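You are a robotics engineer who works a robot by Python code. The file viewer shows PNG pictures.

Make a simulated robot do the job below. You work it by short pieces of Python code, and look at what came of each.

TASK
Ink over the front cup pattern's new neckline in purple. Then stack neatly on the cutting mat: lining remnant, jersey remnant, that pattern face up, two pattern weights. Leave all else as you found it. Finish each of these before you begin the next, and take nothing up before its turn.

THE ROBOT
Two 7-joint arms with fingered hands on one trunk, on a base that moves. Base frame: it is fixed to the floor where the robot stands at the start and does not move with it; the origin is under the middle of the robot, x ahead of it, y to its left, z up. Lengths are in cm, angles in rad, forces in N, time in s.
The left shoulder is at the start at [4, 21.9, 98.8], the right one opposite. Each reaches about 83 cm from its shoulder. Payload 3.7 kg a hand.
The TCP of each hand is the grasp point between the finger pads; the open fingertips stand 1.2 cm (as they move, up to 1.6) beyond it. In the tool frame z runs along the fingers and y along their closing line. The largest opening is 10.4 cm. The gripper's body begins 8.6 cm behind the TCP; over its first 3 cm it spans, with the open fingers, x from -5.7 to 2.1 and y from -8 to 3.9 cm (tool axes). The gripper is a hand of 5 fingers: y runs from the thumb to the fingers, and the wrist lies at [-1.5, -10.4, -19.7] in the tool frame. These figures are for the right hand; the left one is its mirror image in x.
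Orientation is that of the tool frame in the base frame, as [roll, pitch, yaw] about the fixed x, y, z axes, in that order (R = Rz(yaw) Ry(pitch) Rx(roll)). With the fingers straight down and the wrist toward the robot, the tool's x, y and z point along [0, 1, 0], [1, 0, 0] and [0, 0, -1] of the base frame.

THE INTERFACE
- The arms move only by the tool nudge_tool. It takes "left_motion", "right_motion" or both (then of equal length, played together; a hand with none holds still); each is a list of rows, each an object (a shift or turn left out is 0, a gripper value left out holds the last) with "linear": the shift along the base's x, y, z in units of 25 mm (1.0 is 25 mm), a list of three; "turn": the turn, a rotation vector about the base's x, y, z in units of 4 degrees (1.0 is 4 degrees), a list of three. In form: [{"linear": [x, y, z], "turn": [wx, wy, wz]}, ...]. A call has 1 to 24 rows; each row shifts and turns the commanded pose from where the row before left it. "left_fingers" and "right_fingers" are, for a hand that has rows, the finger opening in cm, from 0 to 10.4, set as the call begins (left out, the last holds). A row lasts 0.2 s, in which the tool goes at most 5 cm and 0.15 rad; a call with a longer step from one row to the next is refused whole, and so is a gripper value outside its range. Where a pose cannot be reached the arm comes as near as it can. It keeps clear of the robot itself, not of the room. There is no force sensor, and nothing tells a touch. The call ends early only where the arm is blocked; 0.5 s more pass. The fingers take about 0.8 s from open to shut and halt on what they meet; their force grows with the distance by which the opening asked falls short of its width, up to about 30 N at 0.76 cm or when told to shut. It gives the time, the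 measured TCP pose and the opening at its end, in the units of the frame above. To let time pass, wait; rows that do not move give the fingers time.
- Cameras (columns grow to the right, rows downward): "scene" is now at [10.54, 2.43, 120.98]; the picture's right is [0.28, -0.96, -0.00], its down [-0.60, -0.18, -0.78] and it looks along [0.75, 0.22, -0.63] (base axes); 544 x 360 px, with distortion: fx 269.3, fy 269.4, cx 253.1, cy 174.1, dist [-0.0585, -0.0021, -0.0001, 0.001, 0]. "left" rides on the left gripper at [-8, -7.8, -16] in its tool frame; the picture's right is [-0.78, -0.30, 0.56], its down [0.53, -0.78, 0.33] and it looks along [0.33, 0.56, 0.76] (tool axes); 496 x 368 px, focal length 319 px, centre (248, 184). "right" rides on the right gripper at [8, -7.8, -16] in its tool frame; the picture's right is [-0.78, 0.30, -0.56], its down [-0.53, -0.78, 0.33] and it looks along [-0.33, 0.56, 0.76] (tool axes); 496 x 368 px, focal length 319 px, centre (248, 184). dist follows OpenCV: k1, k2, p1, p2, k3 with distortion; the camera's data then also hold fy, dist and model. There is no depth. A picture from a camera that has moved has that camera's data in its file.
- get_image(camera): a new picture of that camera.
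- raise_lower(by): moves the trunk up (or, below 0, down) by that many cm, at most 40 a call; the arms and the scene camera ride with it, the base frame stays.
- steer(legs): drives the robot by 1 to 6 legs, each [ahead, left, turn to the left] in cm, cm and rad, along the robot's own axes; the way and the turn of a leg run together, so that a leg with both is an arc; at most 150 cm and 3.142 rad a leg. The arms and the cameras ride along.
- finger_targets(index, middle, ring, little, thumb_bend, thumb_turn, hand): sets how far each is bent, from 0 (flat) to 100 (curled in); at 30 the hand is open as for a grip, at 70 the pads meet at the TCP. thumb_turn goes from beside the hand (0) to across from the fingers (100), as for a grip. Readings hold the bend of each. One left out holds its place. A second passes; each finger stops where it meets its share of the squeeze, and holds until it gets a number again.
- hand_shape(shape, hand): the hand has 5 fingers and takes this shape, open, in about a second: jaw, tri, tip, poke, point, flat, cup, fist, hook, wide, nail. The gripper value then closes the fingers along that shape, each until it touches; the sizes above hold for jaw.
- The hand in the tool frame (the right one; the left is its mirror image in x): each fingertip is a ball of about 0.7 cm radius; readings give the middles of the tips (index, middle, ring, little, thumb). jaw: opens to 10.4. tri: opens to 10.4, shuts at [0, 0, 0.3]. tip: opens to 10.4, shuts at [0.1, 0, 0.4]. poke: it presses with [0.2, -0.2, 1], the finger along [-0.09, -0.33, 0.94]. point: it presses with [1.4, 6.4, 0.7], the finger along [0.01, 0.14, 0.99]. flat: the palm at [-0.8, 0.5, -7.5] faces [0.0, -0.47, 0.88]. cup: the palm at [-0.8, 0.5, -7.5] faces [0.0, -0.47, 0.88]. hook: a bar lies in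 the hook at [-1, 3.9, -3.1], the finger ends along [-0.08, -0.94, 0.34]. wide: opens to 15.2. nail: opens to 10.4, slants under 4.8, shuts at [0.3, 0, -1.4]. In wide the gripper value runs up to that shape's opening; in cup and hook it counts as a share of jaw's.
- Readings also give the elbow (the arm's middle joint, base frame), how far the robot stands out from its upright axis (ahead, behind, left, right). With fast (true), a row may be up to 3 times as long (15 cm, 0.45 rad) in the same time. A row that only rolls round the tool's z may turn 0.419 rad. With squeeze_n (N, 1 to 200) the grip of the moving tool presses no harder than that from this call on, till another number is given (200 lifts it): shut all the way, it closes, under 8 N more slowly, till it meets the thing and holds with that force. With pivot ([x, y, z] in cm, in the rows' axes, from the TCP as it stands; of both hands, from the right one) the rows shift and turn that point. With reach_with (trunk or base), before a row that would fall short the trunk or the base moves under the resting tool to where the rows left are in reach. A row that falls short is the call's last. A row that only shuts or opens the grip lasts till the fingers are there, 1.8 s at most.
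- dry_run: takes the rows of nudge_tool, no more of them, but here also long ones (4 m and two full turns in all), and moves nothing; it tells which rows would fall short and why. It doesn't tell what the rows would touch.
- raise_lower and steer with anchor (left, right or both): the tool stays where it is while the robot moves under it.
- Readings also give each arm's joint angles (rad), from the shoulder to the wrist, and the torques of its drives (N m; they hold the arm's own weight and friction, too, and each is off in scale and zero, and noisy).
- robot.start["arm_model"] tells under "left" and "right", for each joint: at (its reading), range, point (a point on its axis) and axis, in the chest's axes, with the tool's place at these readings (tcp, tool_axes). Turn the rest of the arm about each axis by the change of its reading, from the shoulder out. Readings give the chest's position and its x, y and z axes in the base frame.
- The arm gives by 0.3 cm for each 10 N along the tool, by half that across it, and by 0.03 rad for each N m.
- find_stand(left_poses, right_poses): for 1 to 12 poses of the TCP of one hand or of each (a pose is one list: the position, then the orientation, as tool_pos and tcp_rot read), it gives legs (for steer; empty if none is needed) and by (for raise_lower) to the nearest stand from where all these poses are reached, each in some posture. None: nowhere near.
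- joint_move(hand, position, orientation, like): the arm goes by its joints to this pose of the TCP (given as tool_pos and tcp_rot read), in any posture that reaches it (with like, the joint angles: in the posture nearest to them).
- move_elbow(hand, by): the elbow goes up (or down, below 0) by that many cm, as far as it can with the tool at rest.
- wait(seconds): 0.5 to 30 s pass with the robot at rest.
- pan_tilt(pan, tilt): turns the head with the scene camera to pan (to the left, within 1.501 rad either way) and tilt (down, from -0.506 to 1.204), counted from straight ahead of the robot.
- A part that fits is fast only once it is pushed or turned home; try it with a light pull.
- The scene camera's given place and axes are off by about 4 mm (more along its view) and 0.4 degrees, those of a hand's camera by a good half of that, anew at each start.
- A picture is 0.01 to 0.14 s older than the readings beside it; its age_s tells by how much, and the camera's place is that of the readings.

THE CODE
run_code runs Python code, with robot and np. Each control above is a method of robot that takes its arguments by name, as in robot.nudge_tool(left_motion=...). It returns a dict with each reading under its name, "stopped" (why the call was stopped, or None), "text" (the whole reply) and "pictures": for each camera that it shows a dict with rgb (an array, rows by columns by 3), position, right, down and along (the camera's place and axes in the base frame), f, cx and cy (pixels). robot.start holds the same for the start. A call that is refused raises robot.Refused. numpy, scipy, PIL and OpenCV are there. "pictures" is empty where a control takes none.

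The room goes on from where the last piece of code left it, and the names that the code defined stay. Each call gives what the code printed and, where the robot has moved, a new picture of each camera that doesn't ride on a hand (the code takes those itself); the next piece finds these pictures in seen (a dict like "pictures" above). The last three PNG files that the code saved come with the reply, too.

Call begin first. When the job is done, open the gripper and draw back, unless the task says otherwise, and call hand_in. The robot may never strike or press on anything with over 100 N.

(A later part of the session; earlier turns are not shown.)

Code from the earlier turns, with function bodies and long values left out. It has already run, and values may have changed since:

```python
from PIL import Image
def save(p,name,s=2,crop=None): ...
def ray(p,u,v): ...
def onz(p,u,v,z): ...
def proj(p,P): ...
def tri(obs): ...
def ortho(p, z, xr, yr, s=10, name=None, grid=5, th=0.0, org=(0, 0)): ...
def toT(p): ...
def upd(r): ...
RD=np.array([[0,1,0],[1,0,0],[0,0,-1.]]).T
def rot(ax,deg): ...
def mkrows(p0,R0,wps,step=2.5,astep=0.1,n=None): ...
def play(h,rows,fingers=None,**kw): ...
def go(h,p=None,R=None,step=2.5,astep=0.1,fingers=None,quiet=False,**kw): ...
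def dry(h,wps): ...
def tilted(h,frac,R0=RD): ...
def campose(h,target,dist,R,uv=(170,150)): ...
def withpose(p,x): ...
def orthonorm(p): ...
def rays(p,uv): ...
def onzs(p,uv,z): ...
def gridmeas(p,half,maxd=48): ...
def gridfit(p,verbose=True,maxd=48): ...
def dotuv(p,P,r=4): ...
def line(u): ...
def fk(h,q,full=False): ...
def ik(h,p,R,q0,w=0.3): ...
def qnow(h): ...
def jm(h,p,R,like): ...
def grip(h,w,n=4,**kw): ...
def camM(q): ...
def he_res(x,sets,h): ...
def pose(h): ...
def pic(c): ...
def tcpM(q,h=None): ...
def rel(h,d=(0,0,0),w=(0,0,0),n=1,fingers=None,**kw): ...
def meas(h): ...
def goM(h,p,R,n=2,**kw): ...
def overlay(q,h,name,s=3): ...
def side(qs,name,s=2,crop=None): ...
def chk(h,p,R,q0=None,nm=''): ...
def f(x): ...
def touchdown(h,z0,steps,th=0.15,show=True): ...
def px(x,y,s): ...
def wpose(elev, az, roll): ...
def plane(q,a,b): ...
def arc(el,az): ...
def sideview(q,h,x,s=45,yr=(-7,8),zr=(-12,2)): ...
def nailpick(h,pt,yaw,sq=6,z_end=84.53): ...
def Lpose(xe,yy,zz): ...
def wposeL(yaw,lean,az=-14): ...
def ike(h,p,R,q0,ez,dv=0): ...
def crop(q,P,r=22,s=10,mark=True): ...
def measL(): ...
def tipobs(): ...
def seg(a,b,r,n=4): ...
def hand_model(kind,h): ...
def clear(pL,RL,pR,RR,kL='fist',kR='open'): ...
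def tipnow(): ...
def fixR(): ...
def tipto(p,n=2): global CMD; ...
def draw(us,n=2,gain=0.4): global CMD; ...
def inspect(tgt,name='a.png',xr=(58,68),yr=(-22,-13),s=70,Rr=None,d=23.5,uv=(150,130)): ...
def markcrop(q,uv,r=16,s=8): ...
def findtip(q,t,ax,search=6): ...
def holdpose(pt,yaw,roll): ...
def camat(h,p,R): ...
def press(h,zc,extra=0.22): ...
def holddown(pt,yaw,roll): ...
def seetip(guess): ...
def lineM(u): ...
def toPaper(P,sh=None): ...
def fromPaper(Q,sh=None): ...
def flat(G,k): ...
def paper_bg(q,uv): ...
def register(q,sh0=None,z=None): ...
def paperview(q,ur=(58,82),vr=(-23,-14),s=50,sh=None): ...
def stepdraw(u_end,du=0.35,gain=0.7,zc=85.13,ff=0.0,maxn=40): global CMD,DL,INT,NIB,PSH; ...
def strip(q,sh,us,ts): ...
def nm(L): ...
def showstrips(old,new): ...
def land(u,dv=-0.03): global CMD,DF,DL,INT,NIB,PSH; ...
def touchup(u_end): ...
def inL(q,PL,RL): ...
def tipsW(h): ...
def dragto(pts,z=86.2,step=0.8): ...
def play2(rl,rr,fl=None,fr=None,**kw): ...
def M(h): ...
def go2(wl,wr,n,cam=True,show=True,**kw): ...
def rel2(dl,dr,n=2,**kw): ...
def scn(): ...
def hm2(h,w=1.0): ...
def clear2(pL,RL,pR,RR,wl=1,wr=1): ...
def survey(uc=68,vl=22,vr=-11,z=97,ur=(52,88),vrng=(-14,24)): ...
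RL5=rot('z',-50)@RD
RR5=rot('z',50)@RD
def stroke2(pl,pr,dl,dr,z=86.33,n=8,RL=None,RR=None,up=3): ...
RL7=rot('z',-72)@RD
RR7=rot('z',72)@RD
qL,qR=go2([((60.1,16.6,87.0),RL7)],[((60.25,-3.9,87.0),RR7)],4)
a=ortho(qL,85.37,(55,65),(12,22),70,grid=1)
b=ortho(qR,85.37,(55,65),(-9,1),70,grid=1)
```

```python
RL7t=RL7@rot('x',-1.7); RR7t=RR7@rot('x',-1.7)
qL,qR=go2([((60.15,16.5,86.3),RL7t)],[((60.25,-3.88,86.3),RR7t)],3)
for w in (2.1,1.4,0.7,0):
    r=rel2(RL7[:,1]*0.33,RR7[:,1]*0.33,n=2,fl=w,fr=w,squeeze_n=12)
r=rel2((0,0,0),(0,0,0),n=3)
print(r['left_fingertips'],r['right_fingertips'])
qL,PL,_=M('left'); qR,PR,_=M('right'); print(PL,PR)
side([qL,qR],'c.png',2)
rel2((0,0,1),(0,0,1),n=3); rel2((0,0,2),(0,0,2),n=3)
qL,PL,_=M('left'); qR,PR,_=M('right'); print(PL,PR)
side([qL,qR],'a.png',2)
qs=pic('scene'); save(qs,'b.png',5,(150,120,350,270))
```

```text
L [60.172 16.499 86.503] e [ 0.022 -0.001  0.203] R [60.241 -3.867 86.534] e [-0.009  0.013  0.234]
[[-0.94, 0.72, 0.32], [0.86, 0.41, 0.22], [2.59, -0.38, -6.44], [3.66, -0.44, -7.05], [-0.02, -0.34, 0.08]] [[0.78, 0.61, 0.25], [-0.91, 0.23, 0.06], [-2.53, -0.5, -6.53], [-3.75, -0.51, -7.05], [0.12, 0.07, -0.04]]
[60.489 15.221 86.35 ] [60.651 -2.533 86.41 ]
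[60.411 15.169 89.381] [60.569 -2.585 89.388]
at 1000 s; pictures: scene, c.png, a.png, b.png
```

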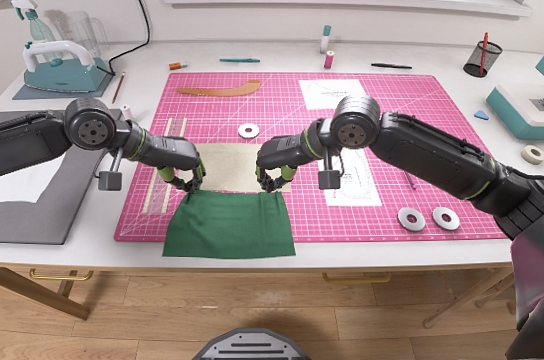

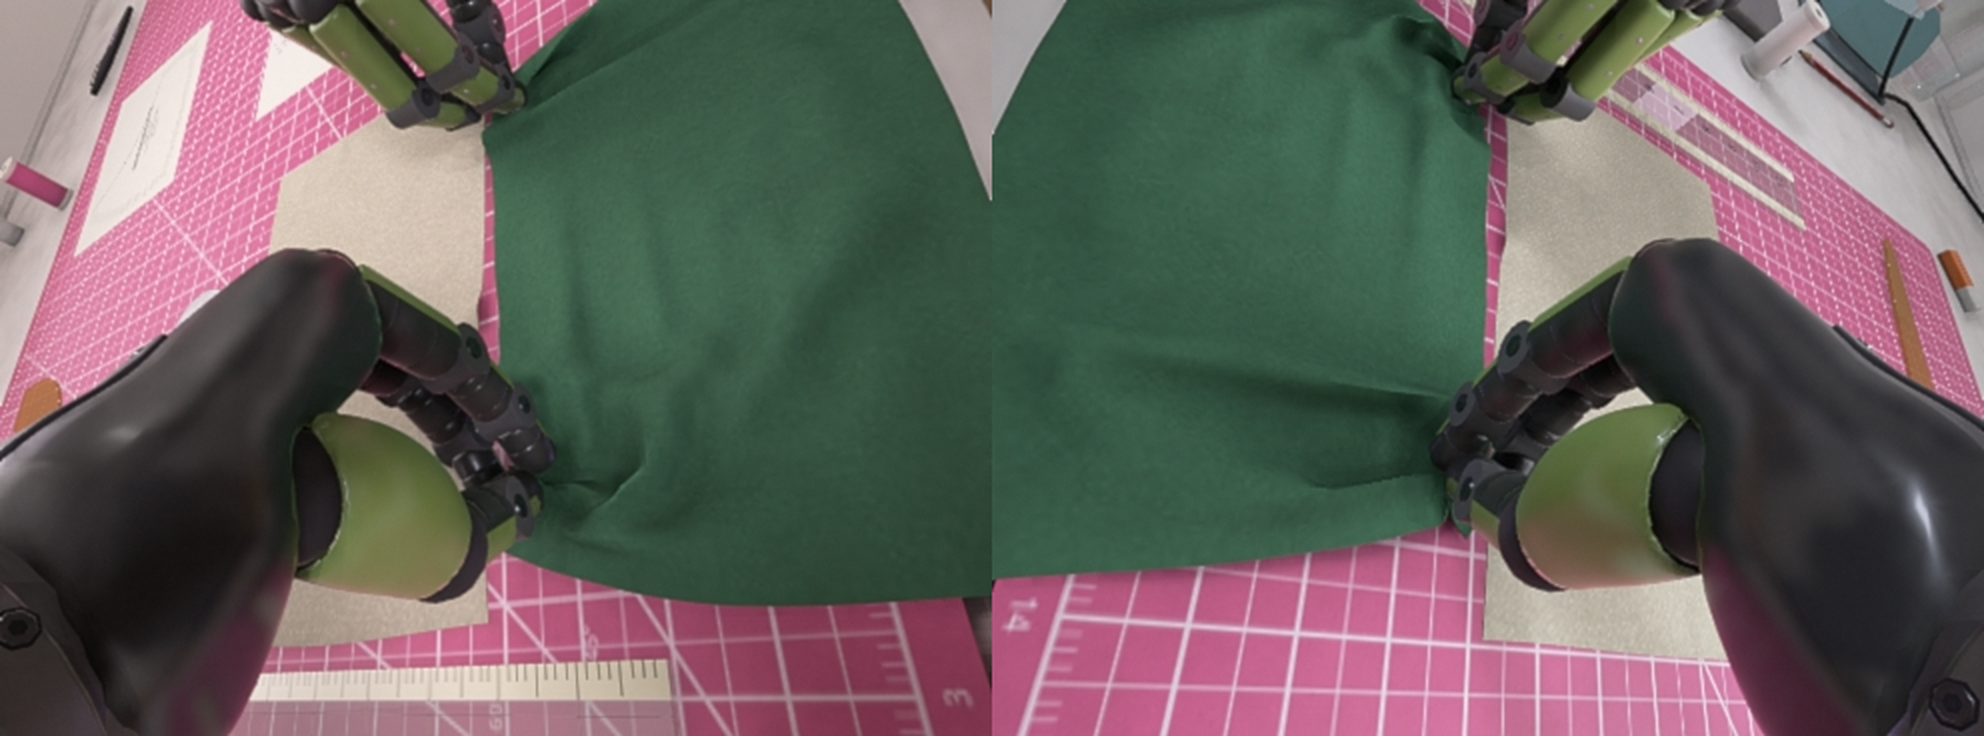

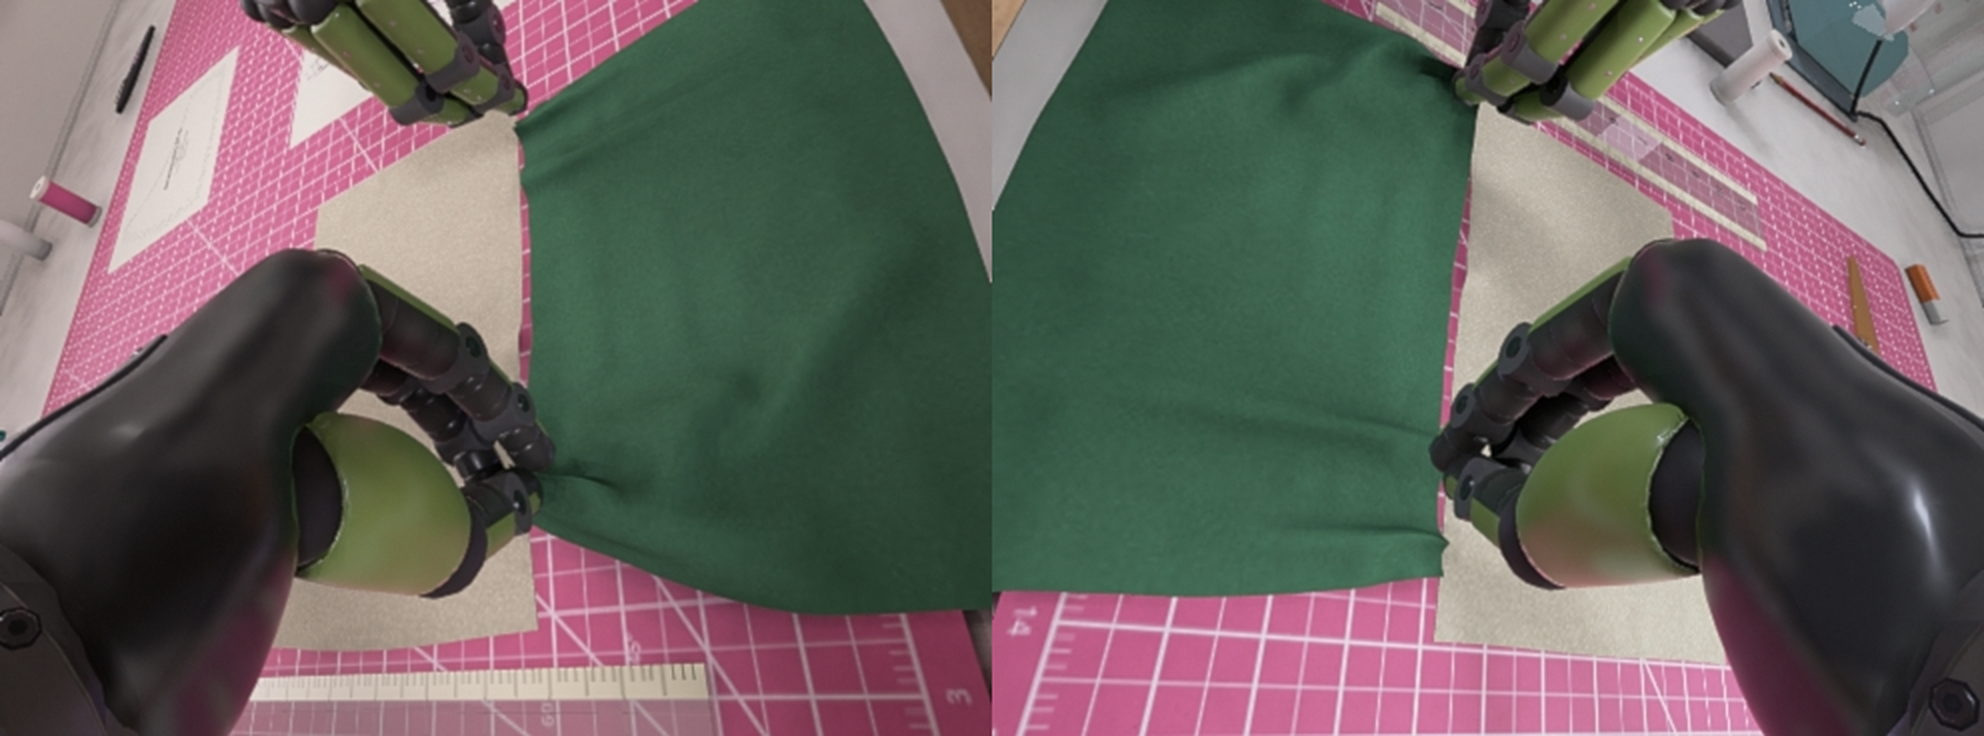

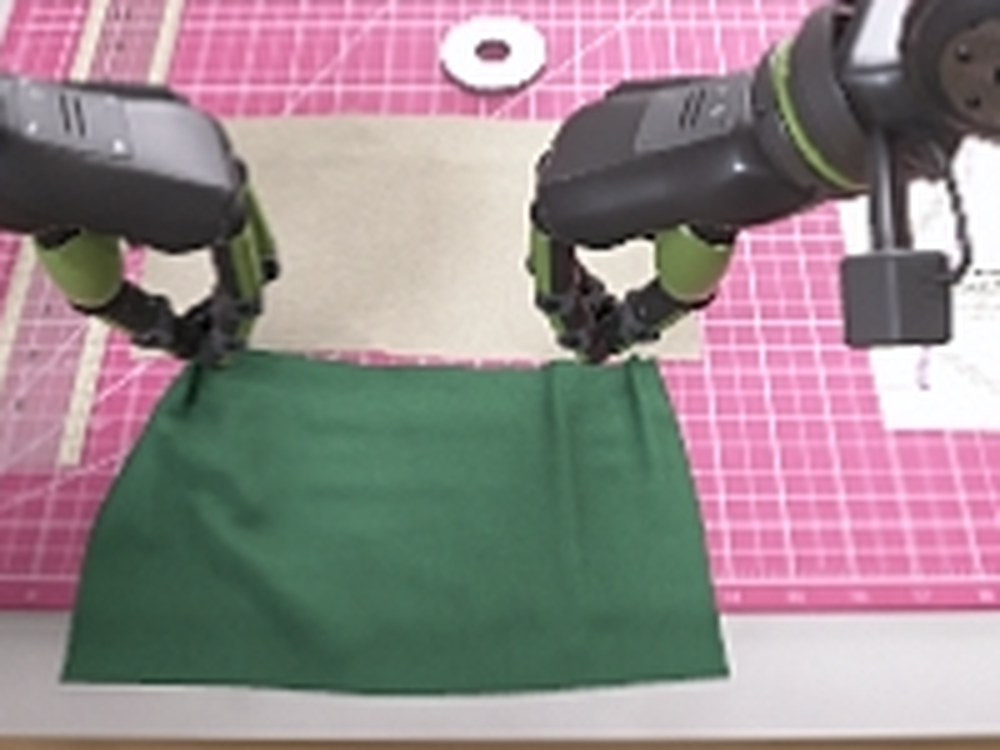

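```python
grip('right',3.2,n=3,squeeze_n=200)
qR,PR,_=M('right')
b=ortho(qR,85.37,(54,66),(-9,3),60,'c.png',grid=1); save(qR,'a.png',2)
```

```text
at 1002 s; pictures: scene, c.png, a.png
```

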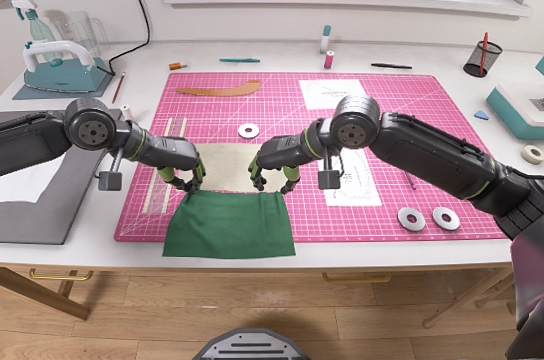

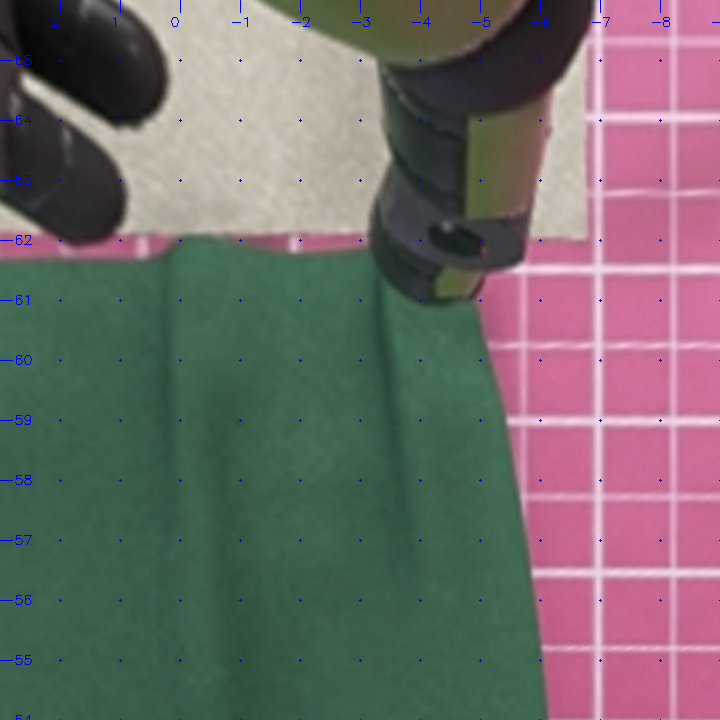

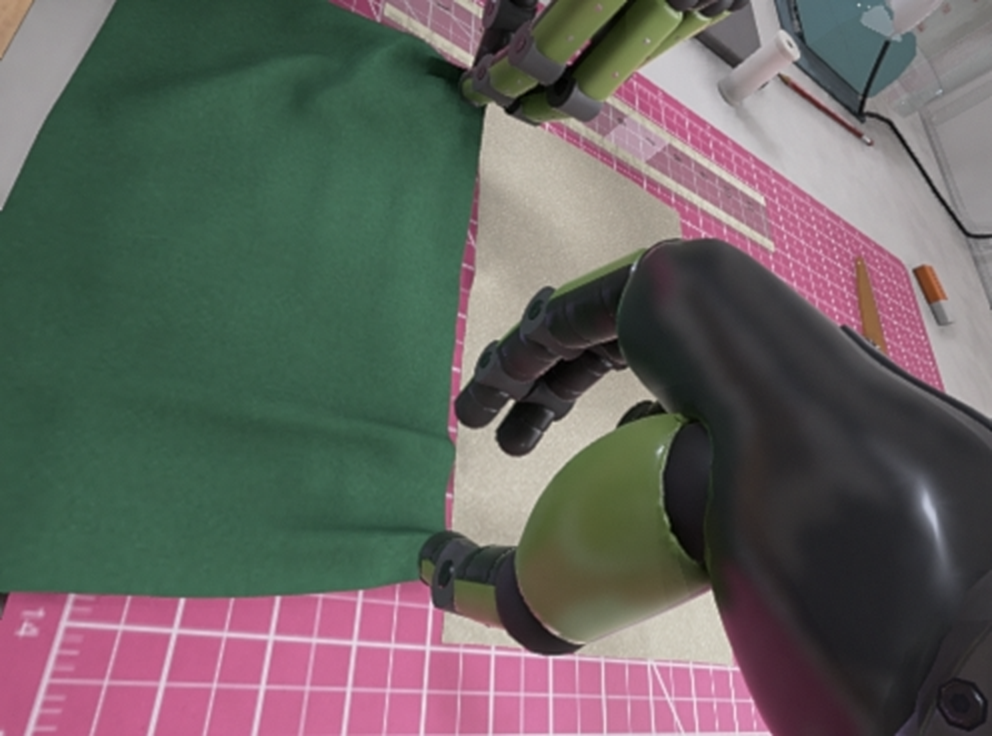

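```python
RR8=rot('z',78)@RD@rot('x',-1.0)
grip('right',2.8,n=2)
goM('right',(60.2,-2.65,87.1),RR8,step=0.8)
q0=goM('right',(60.2,-2.65,86.38),RR8,step=0.3)
r=grip('right',0,n=7,squeeze_n=12); print(r['right_fingertips'])
q1=M('right')[0]
rel('right',(0,0,1),n=3); rel('right',(0,0,2),n=3)
qL,PL,_=M('left'); qR,PR,_=M('right'); print(PL,PR)
side([q0,q1],'c.png',2);side([qL,qR],'a.png',2)
qs=pic('scene'); save(qs,'b.png',5,(150,120,350,270))
```

```text
M [60.233 -2.617 87.049] err [ 0.033  0.033 -0.051] rot [ 0.073 -0.2   -0.412]
M [60.277 -2.71  86.497] err [ 0.077 -0.06   0.117] rot [-0.03  -0.219  0.073]
[[0.8, 0.0, 0.3], [-0.88, 0.03, 0.43], [-2.55, -0.69, -5.85], [-3.55, -0.84, -6.4], [-0.1, -0.25, 0.2]]
[60.449 15.18  89.378] [60.321 -2.737 89.388]
at 1010 s; pictures: scene, c.png, a.png, b.png
```

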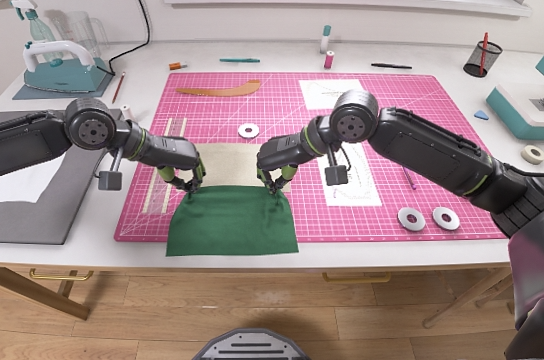

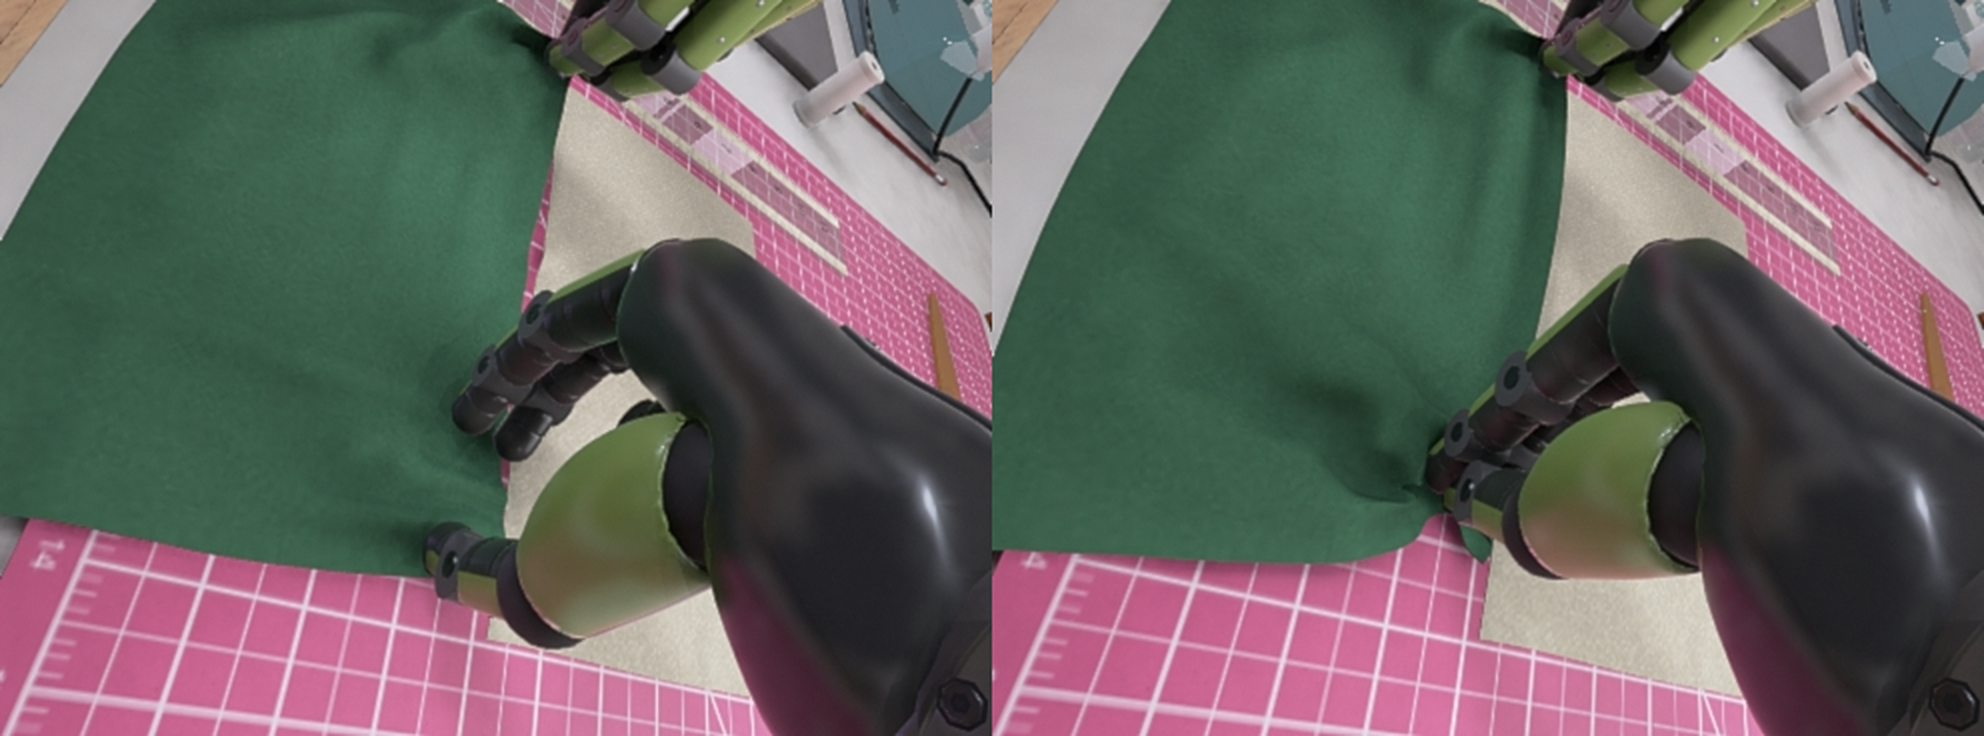

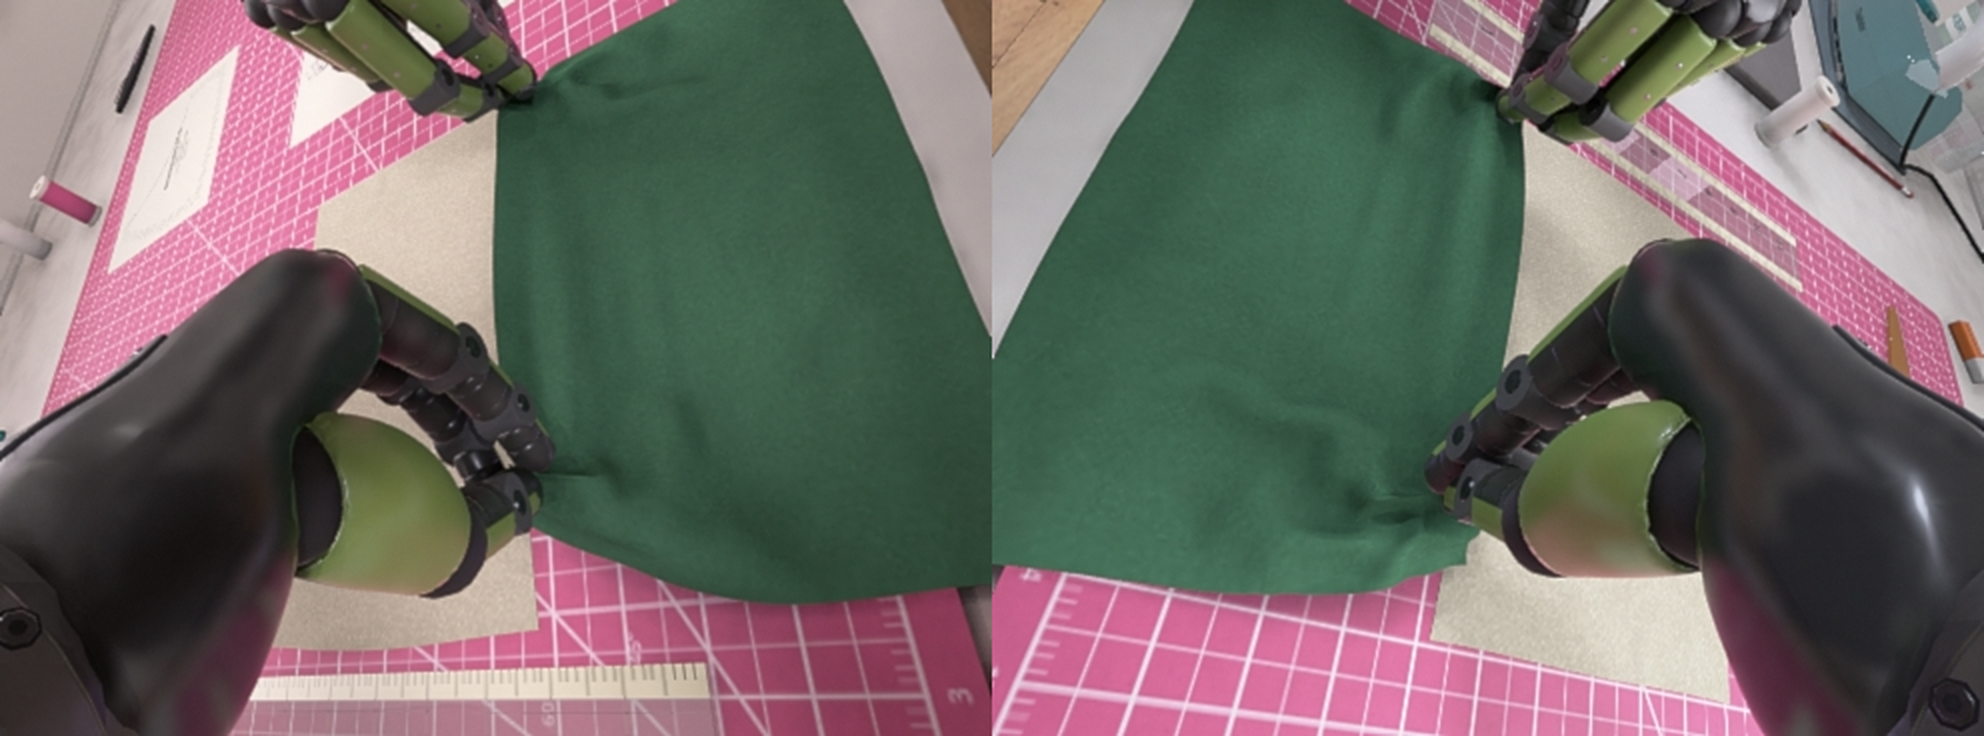

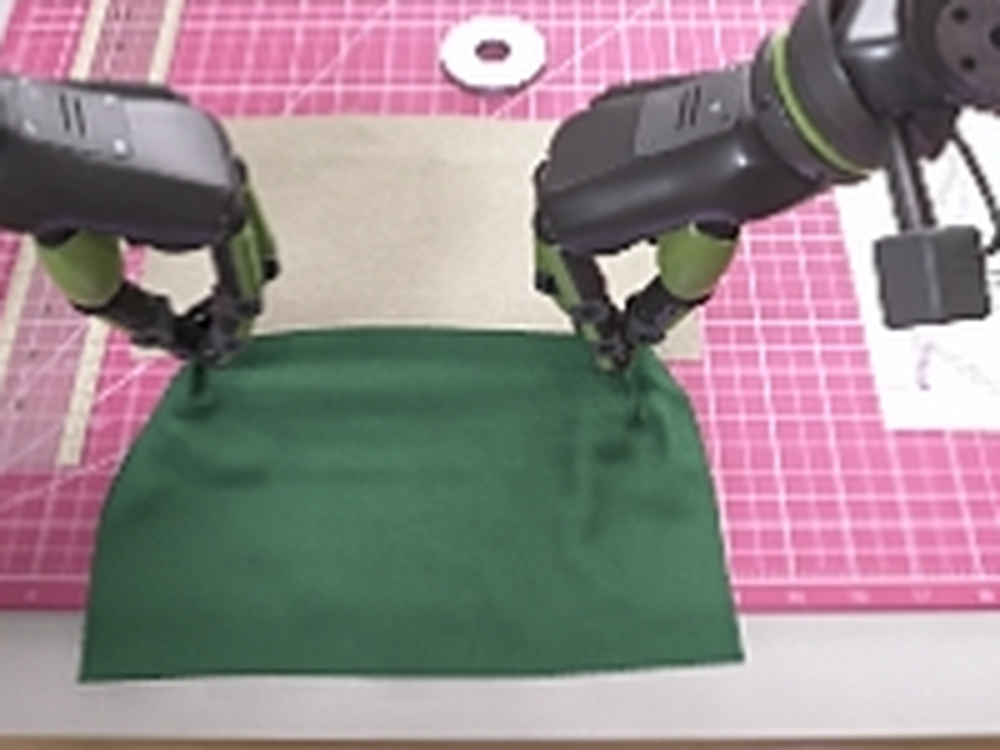

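```python
RLc=pose('left')[1]; RLc=RL7t; RRc=RR8
path=[(59,93),(58,97),(59,100),(62,98.5),(65.5,96),(69,93.5)]
qL,qR=go2([((u,15.1,z),RLc) for u,z in path],[((u,-2.9,z),RRc) for u,z in path],4)
side([qL,qR],'a.png',2)
qs=pic('scene'); save(qs,'b.png',5,(150,110,350,260))
```

```text
L [69.111 15.156 93.443] e [ 0.111  0.056 -0.057] R [68.99  -2.812 93.5  ] e [-0.01   0.088  0.   ]
at 1016 s; pictures: scene, a.png, b.png
```

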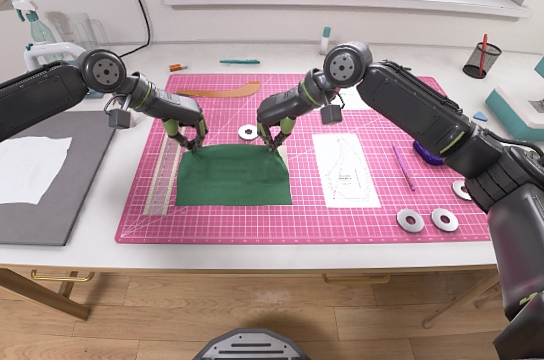

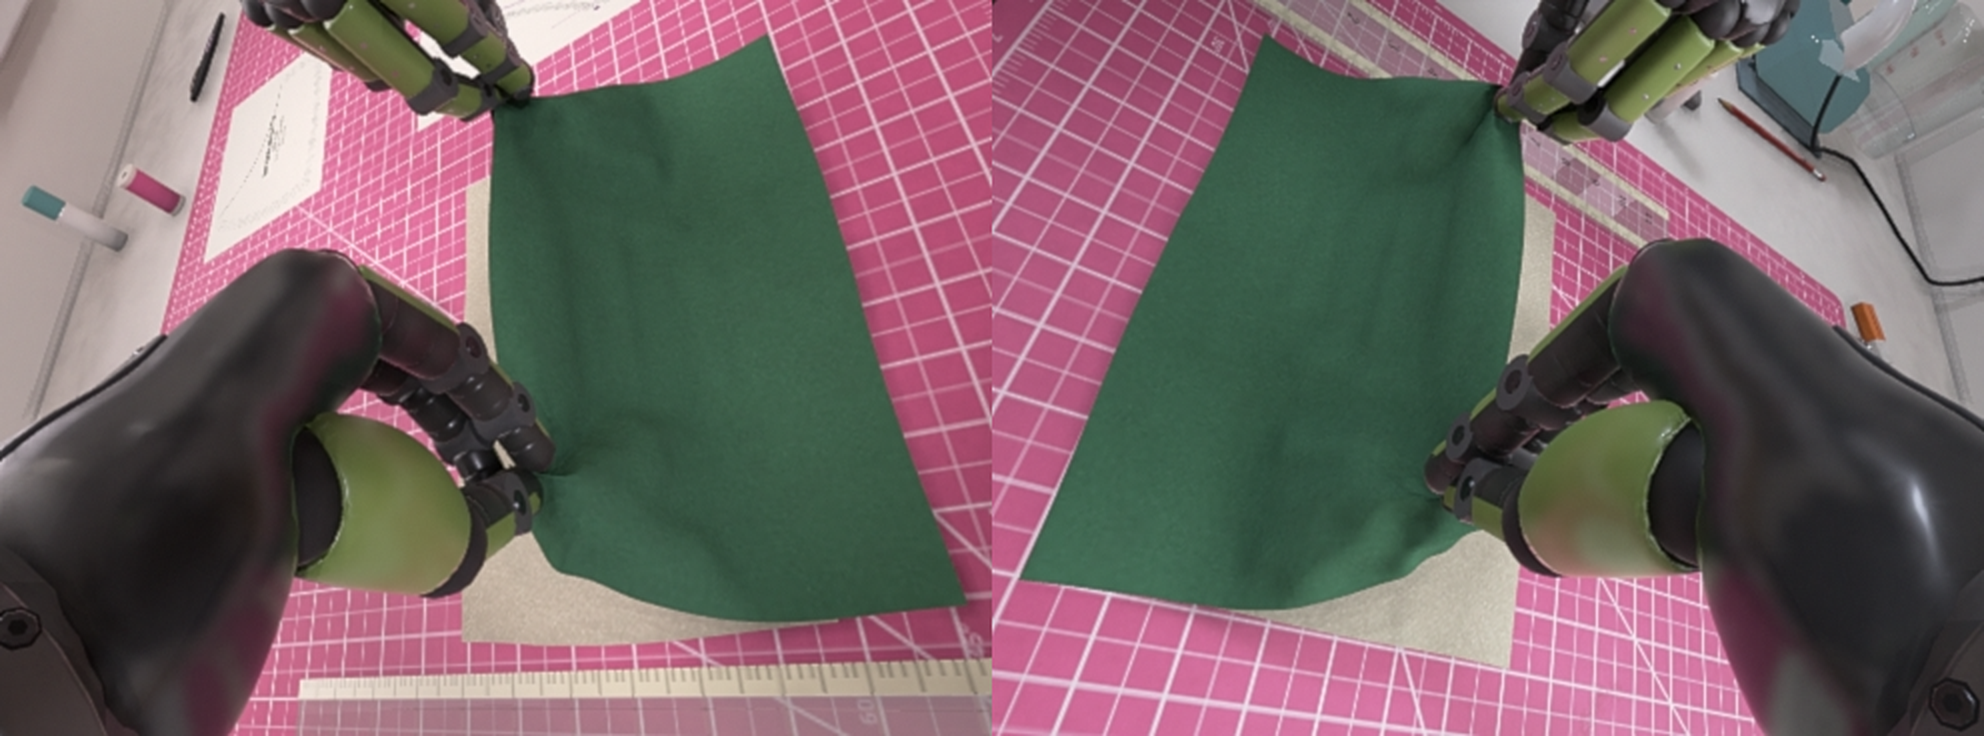

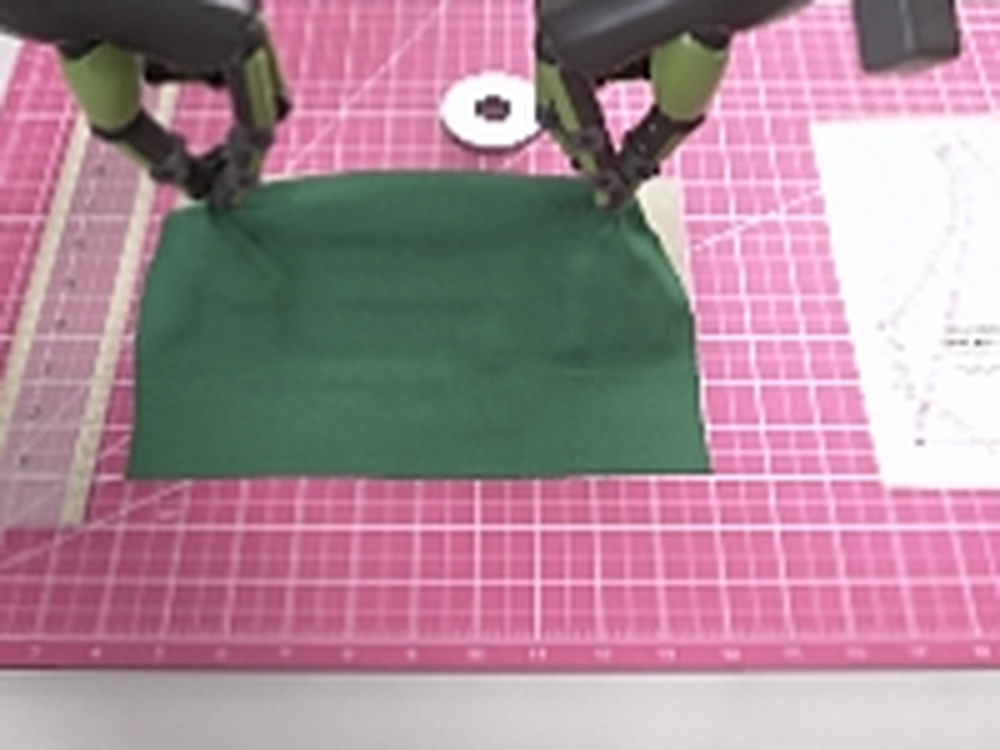

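```python
print(onz(qL,482.3,302,85.37),onz(qR,14.8,289,85.37))
path=[(72,91.2),(74.6,89.0)]
qL,qR=go2([((u,15.35,z),RLc) for u,z in path],[((u,-3.1,z),RRc) for u,z in path],4)
side([qL,qR],'a.png',2)
qs=pic('scene'); save(qs,'b.png',5,(150,110,350,260))
a=ortho(qL,85.4,(56,82),(-11,23),24,grid=2); b=ortho(qR,85.4,(56,82),(-11,23),24,grid=2)
Image.fromarray(np.hstack([a,b])).save('c.png')
```

```text
[58.67  18.686 85.37 ] [59.206 -7.028 85.37 ]
L [74.547 15.276 89.015] e [-0.053 -0.074  0.015] R [74.625 -3.095 88.94 ] e [ 0.025  0.005 -0.06 ]
at 1018 s; pictures: scene, a.png, b.png, c.png
```

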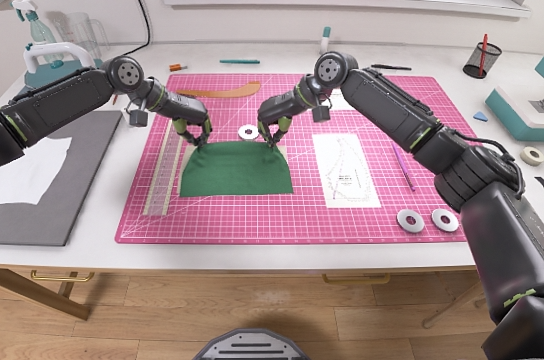

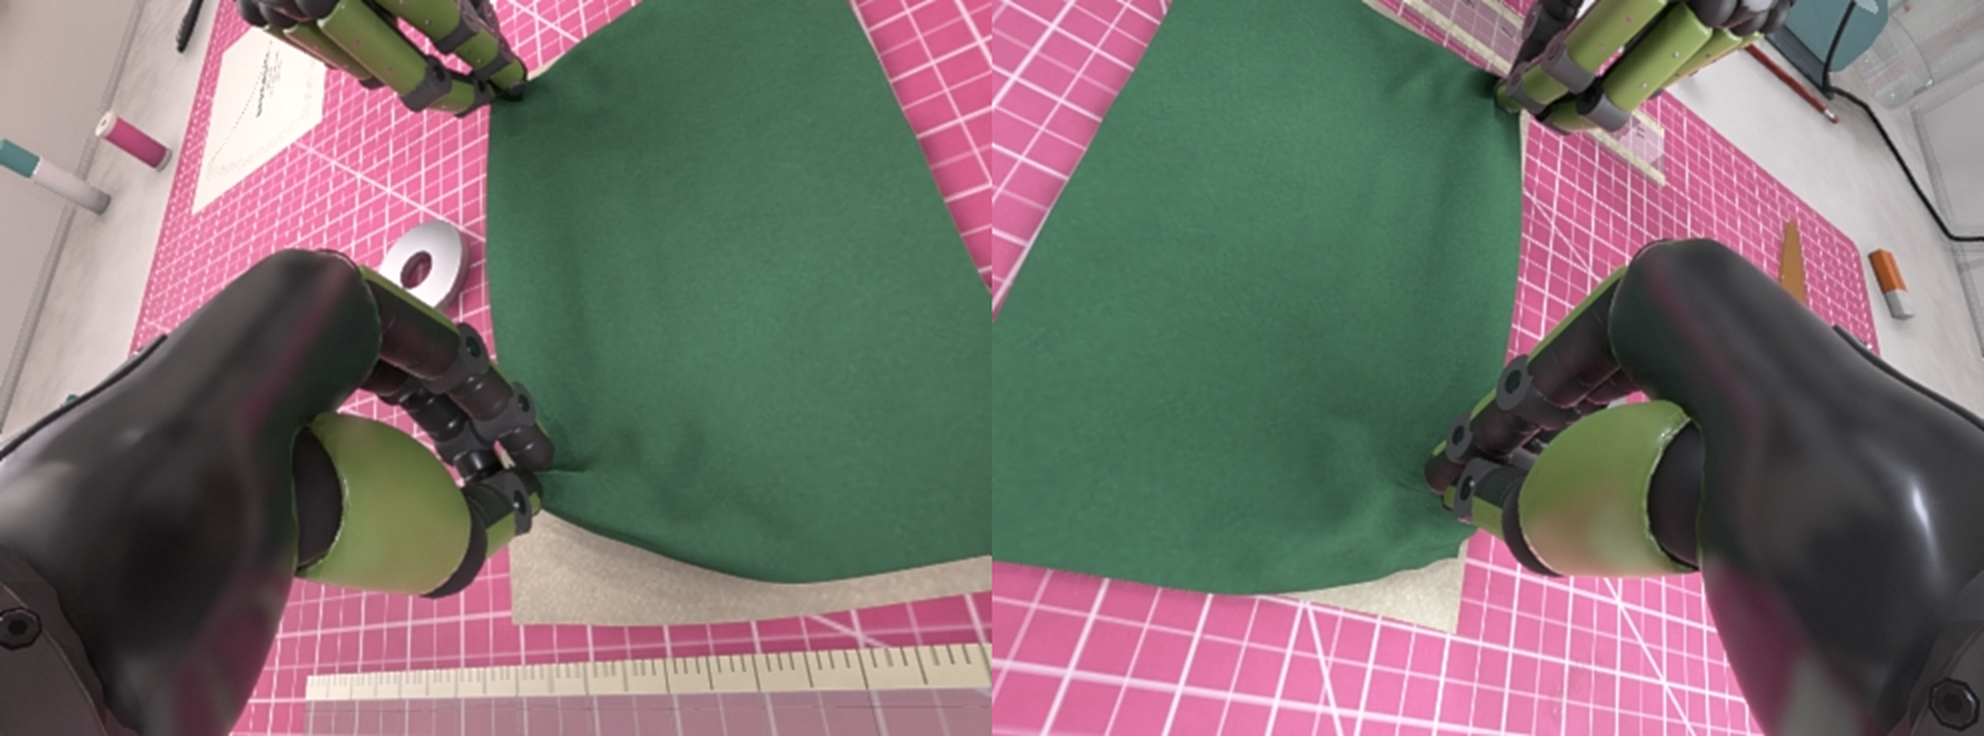

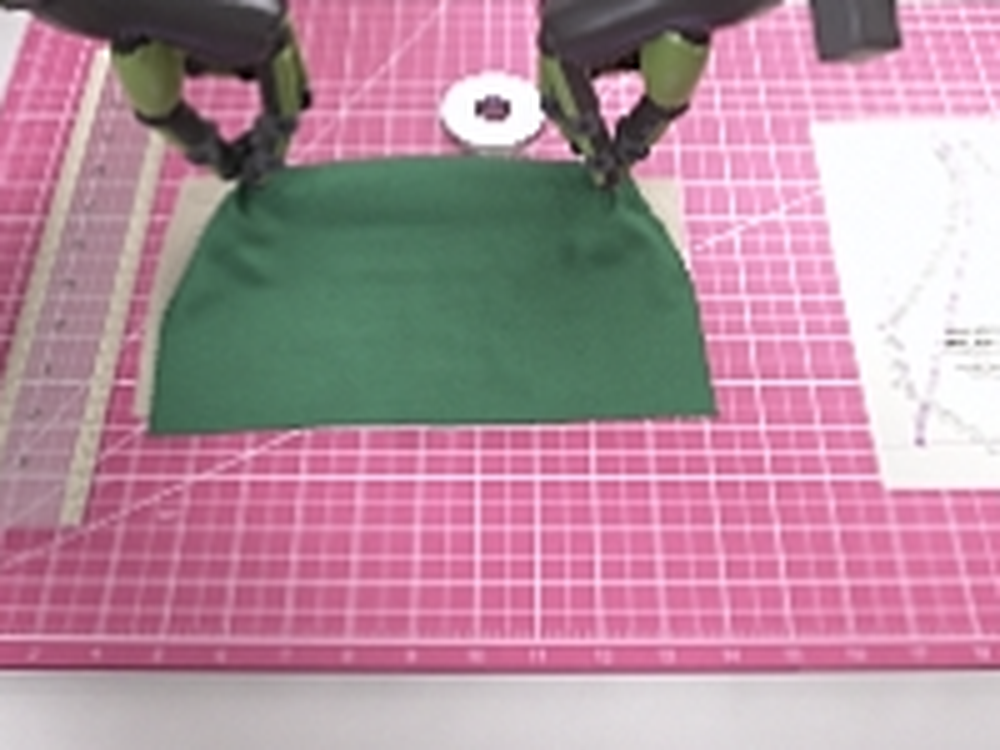

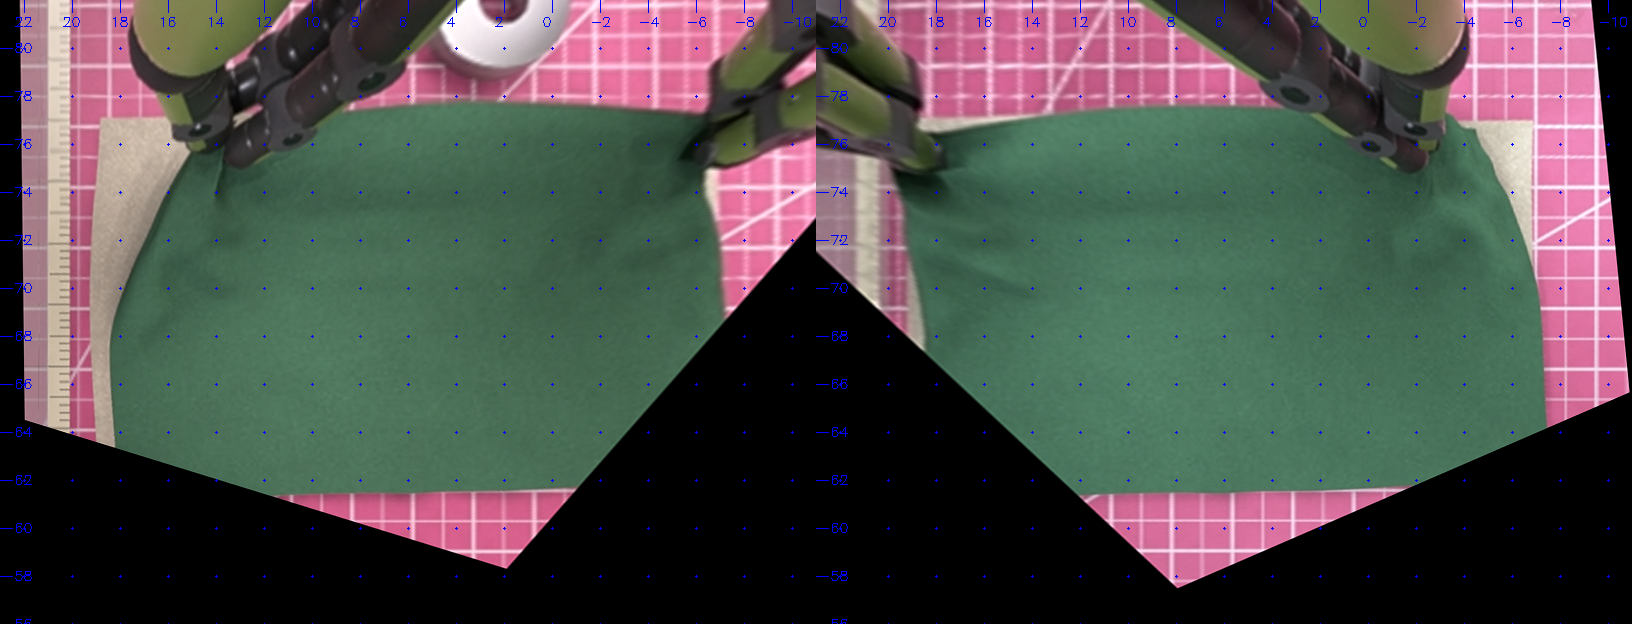

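```python
wl=[((75.2,16.0,89.4),RLc),((75.7,16.9,88.8),RLc),((75.9,16.9,88.2),RLc),((76.0,15.3,86.95),RLc)]
wr=[((74.8,-2.3,89.4),RRc),((74.9,-1.5,89.0),RRc),((75.1,-1.5,88.7),RRc),((75.2,-3.2,88.3),RRc)]
qL,qR=go2(wl,wr,4)
goM('right',(75.4,-2.3,86.95),RRc,step=0.4)
qL,PL,_=M('left'); qR,PR,_=M('right'); print(PL,PR)
side([qL,qR],'a.png',2)
qs=pic('scene'); save(qs,'b.png',5,(150,110,350,260))
```

```text
L [76.015 15.375 86.975] e [0.015 0.075 0.025] R [75.157 -3.286 88.237] e [-0.043 -0.086 -0.063]
M [75.429 -2.296 86.952] err [0.029 0.004 0.002] rot [-0.065 -0.01   0.052]
[76.047 15.357 86.984] [75.429 -2.296 86.952]
at 1023 s; pictures: scene, a.png, b.png
```

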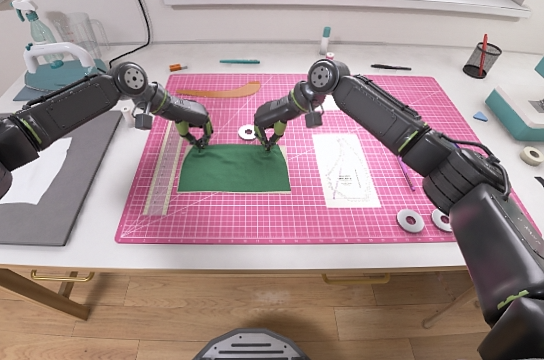

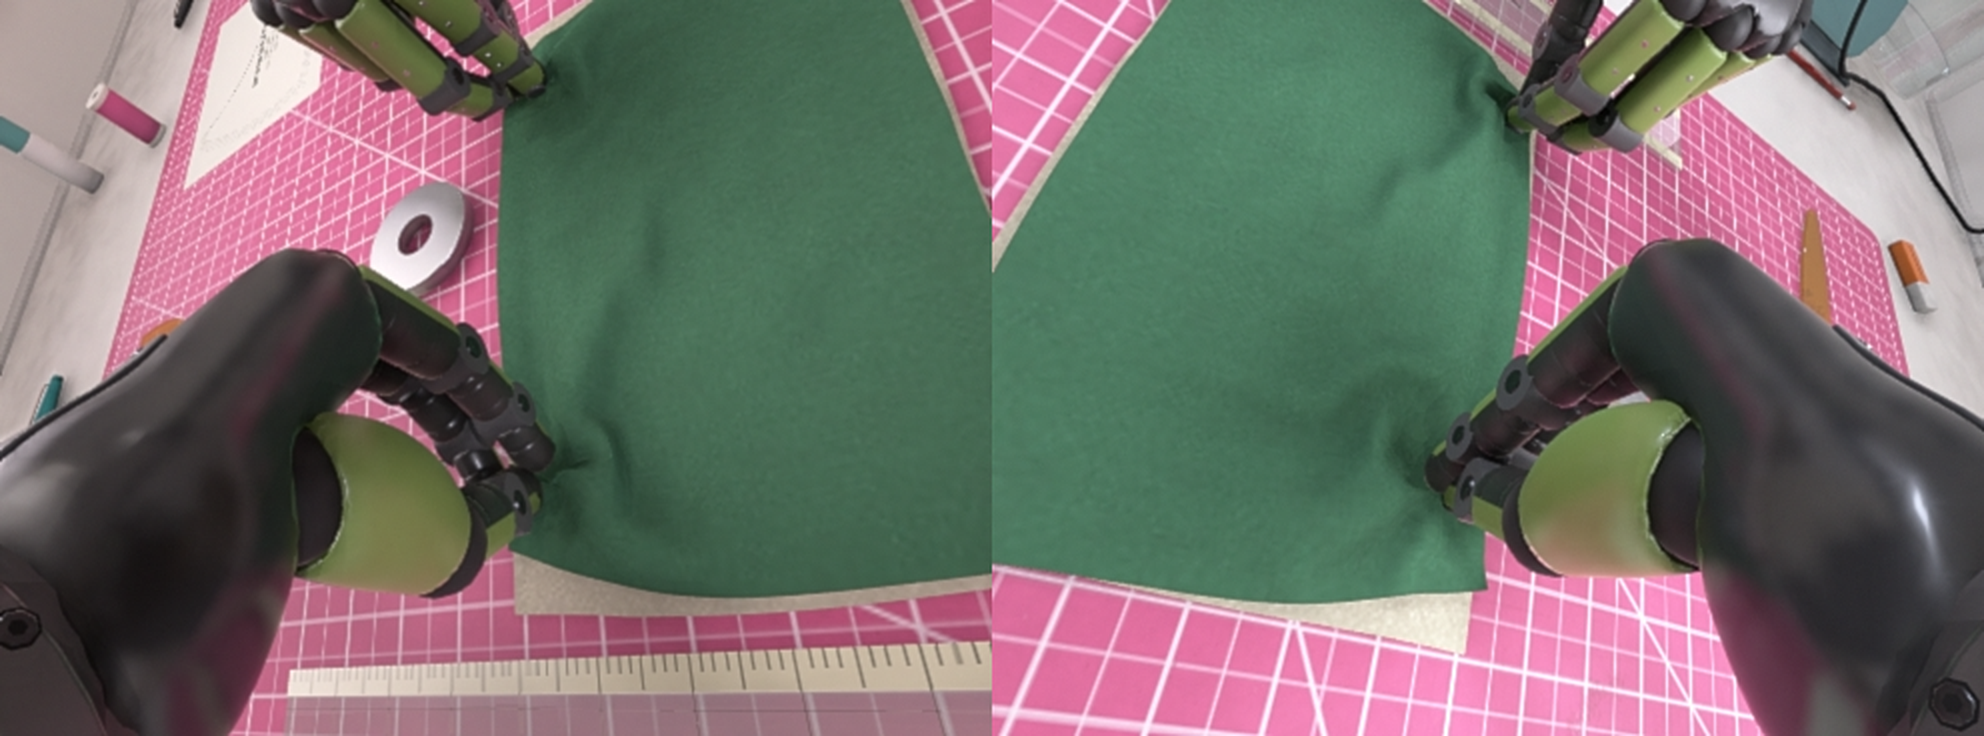

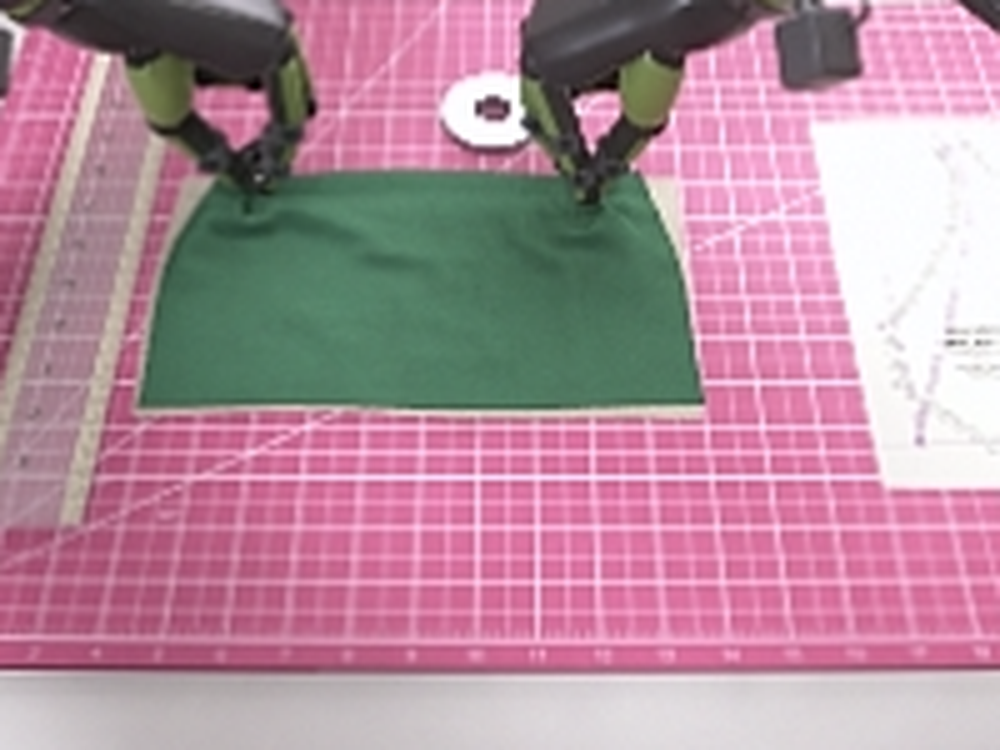

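```python
rel2((0,0,-0.3),(0,0,-0.25),n=2)
for w in (0.8,1.6,2.4):
    r=rel2((0,0.4,0),(0,-0.45,0),n=2,fl=w,fr=w)
qL,PL,_=M('left'); qR,PR,_=M('right'); print(PL,PR)
side([qL,qR],'d.png',2)
rel2((0,0,1),(0,0,1),n=3); rel2((0,0,3),(0,0,3),n=3)
qL,qR=survey(uc=69,ur=(56,84))
```

```text
[76.029 16.584 86.62 ] [75.425 -3.706 86.754]
L [71.895 21.898 97.085] e [-0.105 -0.102  0.085] R [ 72.09  -10.926  96.96 ] e [ 0.09   0.074 -0.04 ]
at 1030 s; pictures: scene, a.png, c.png, b.png
```

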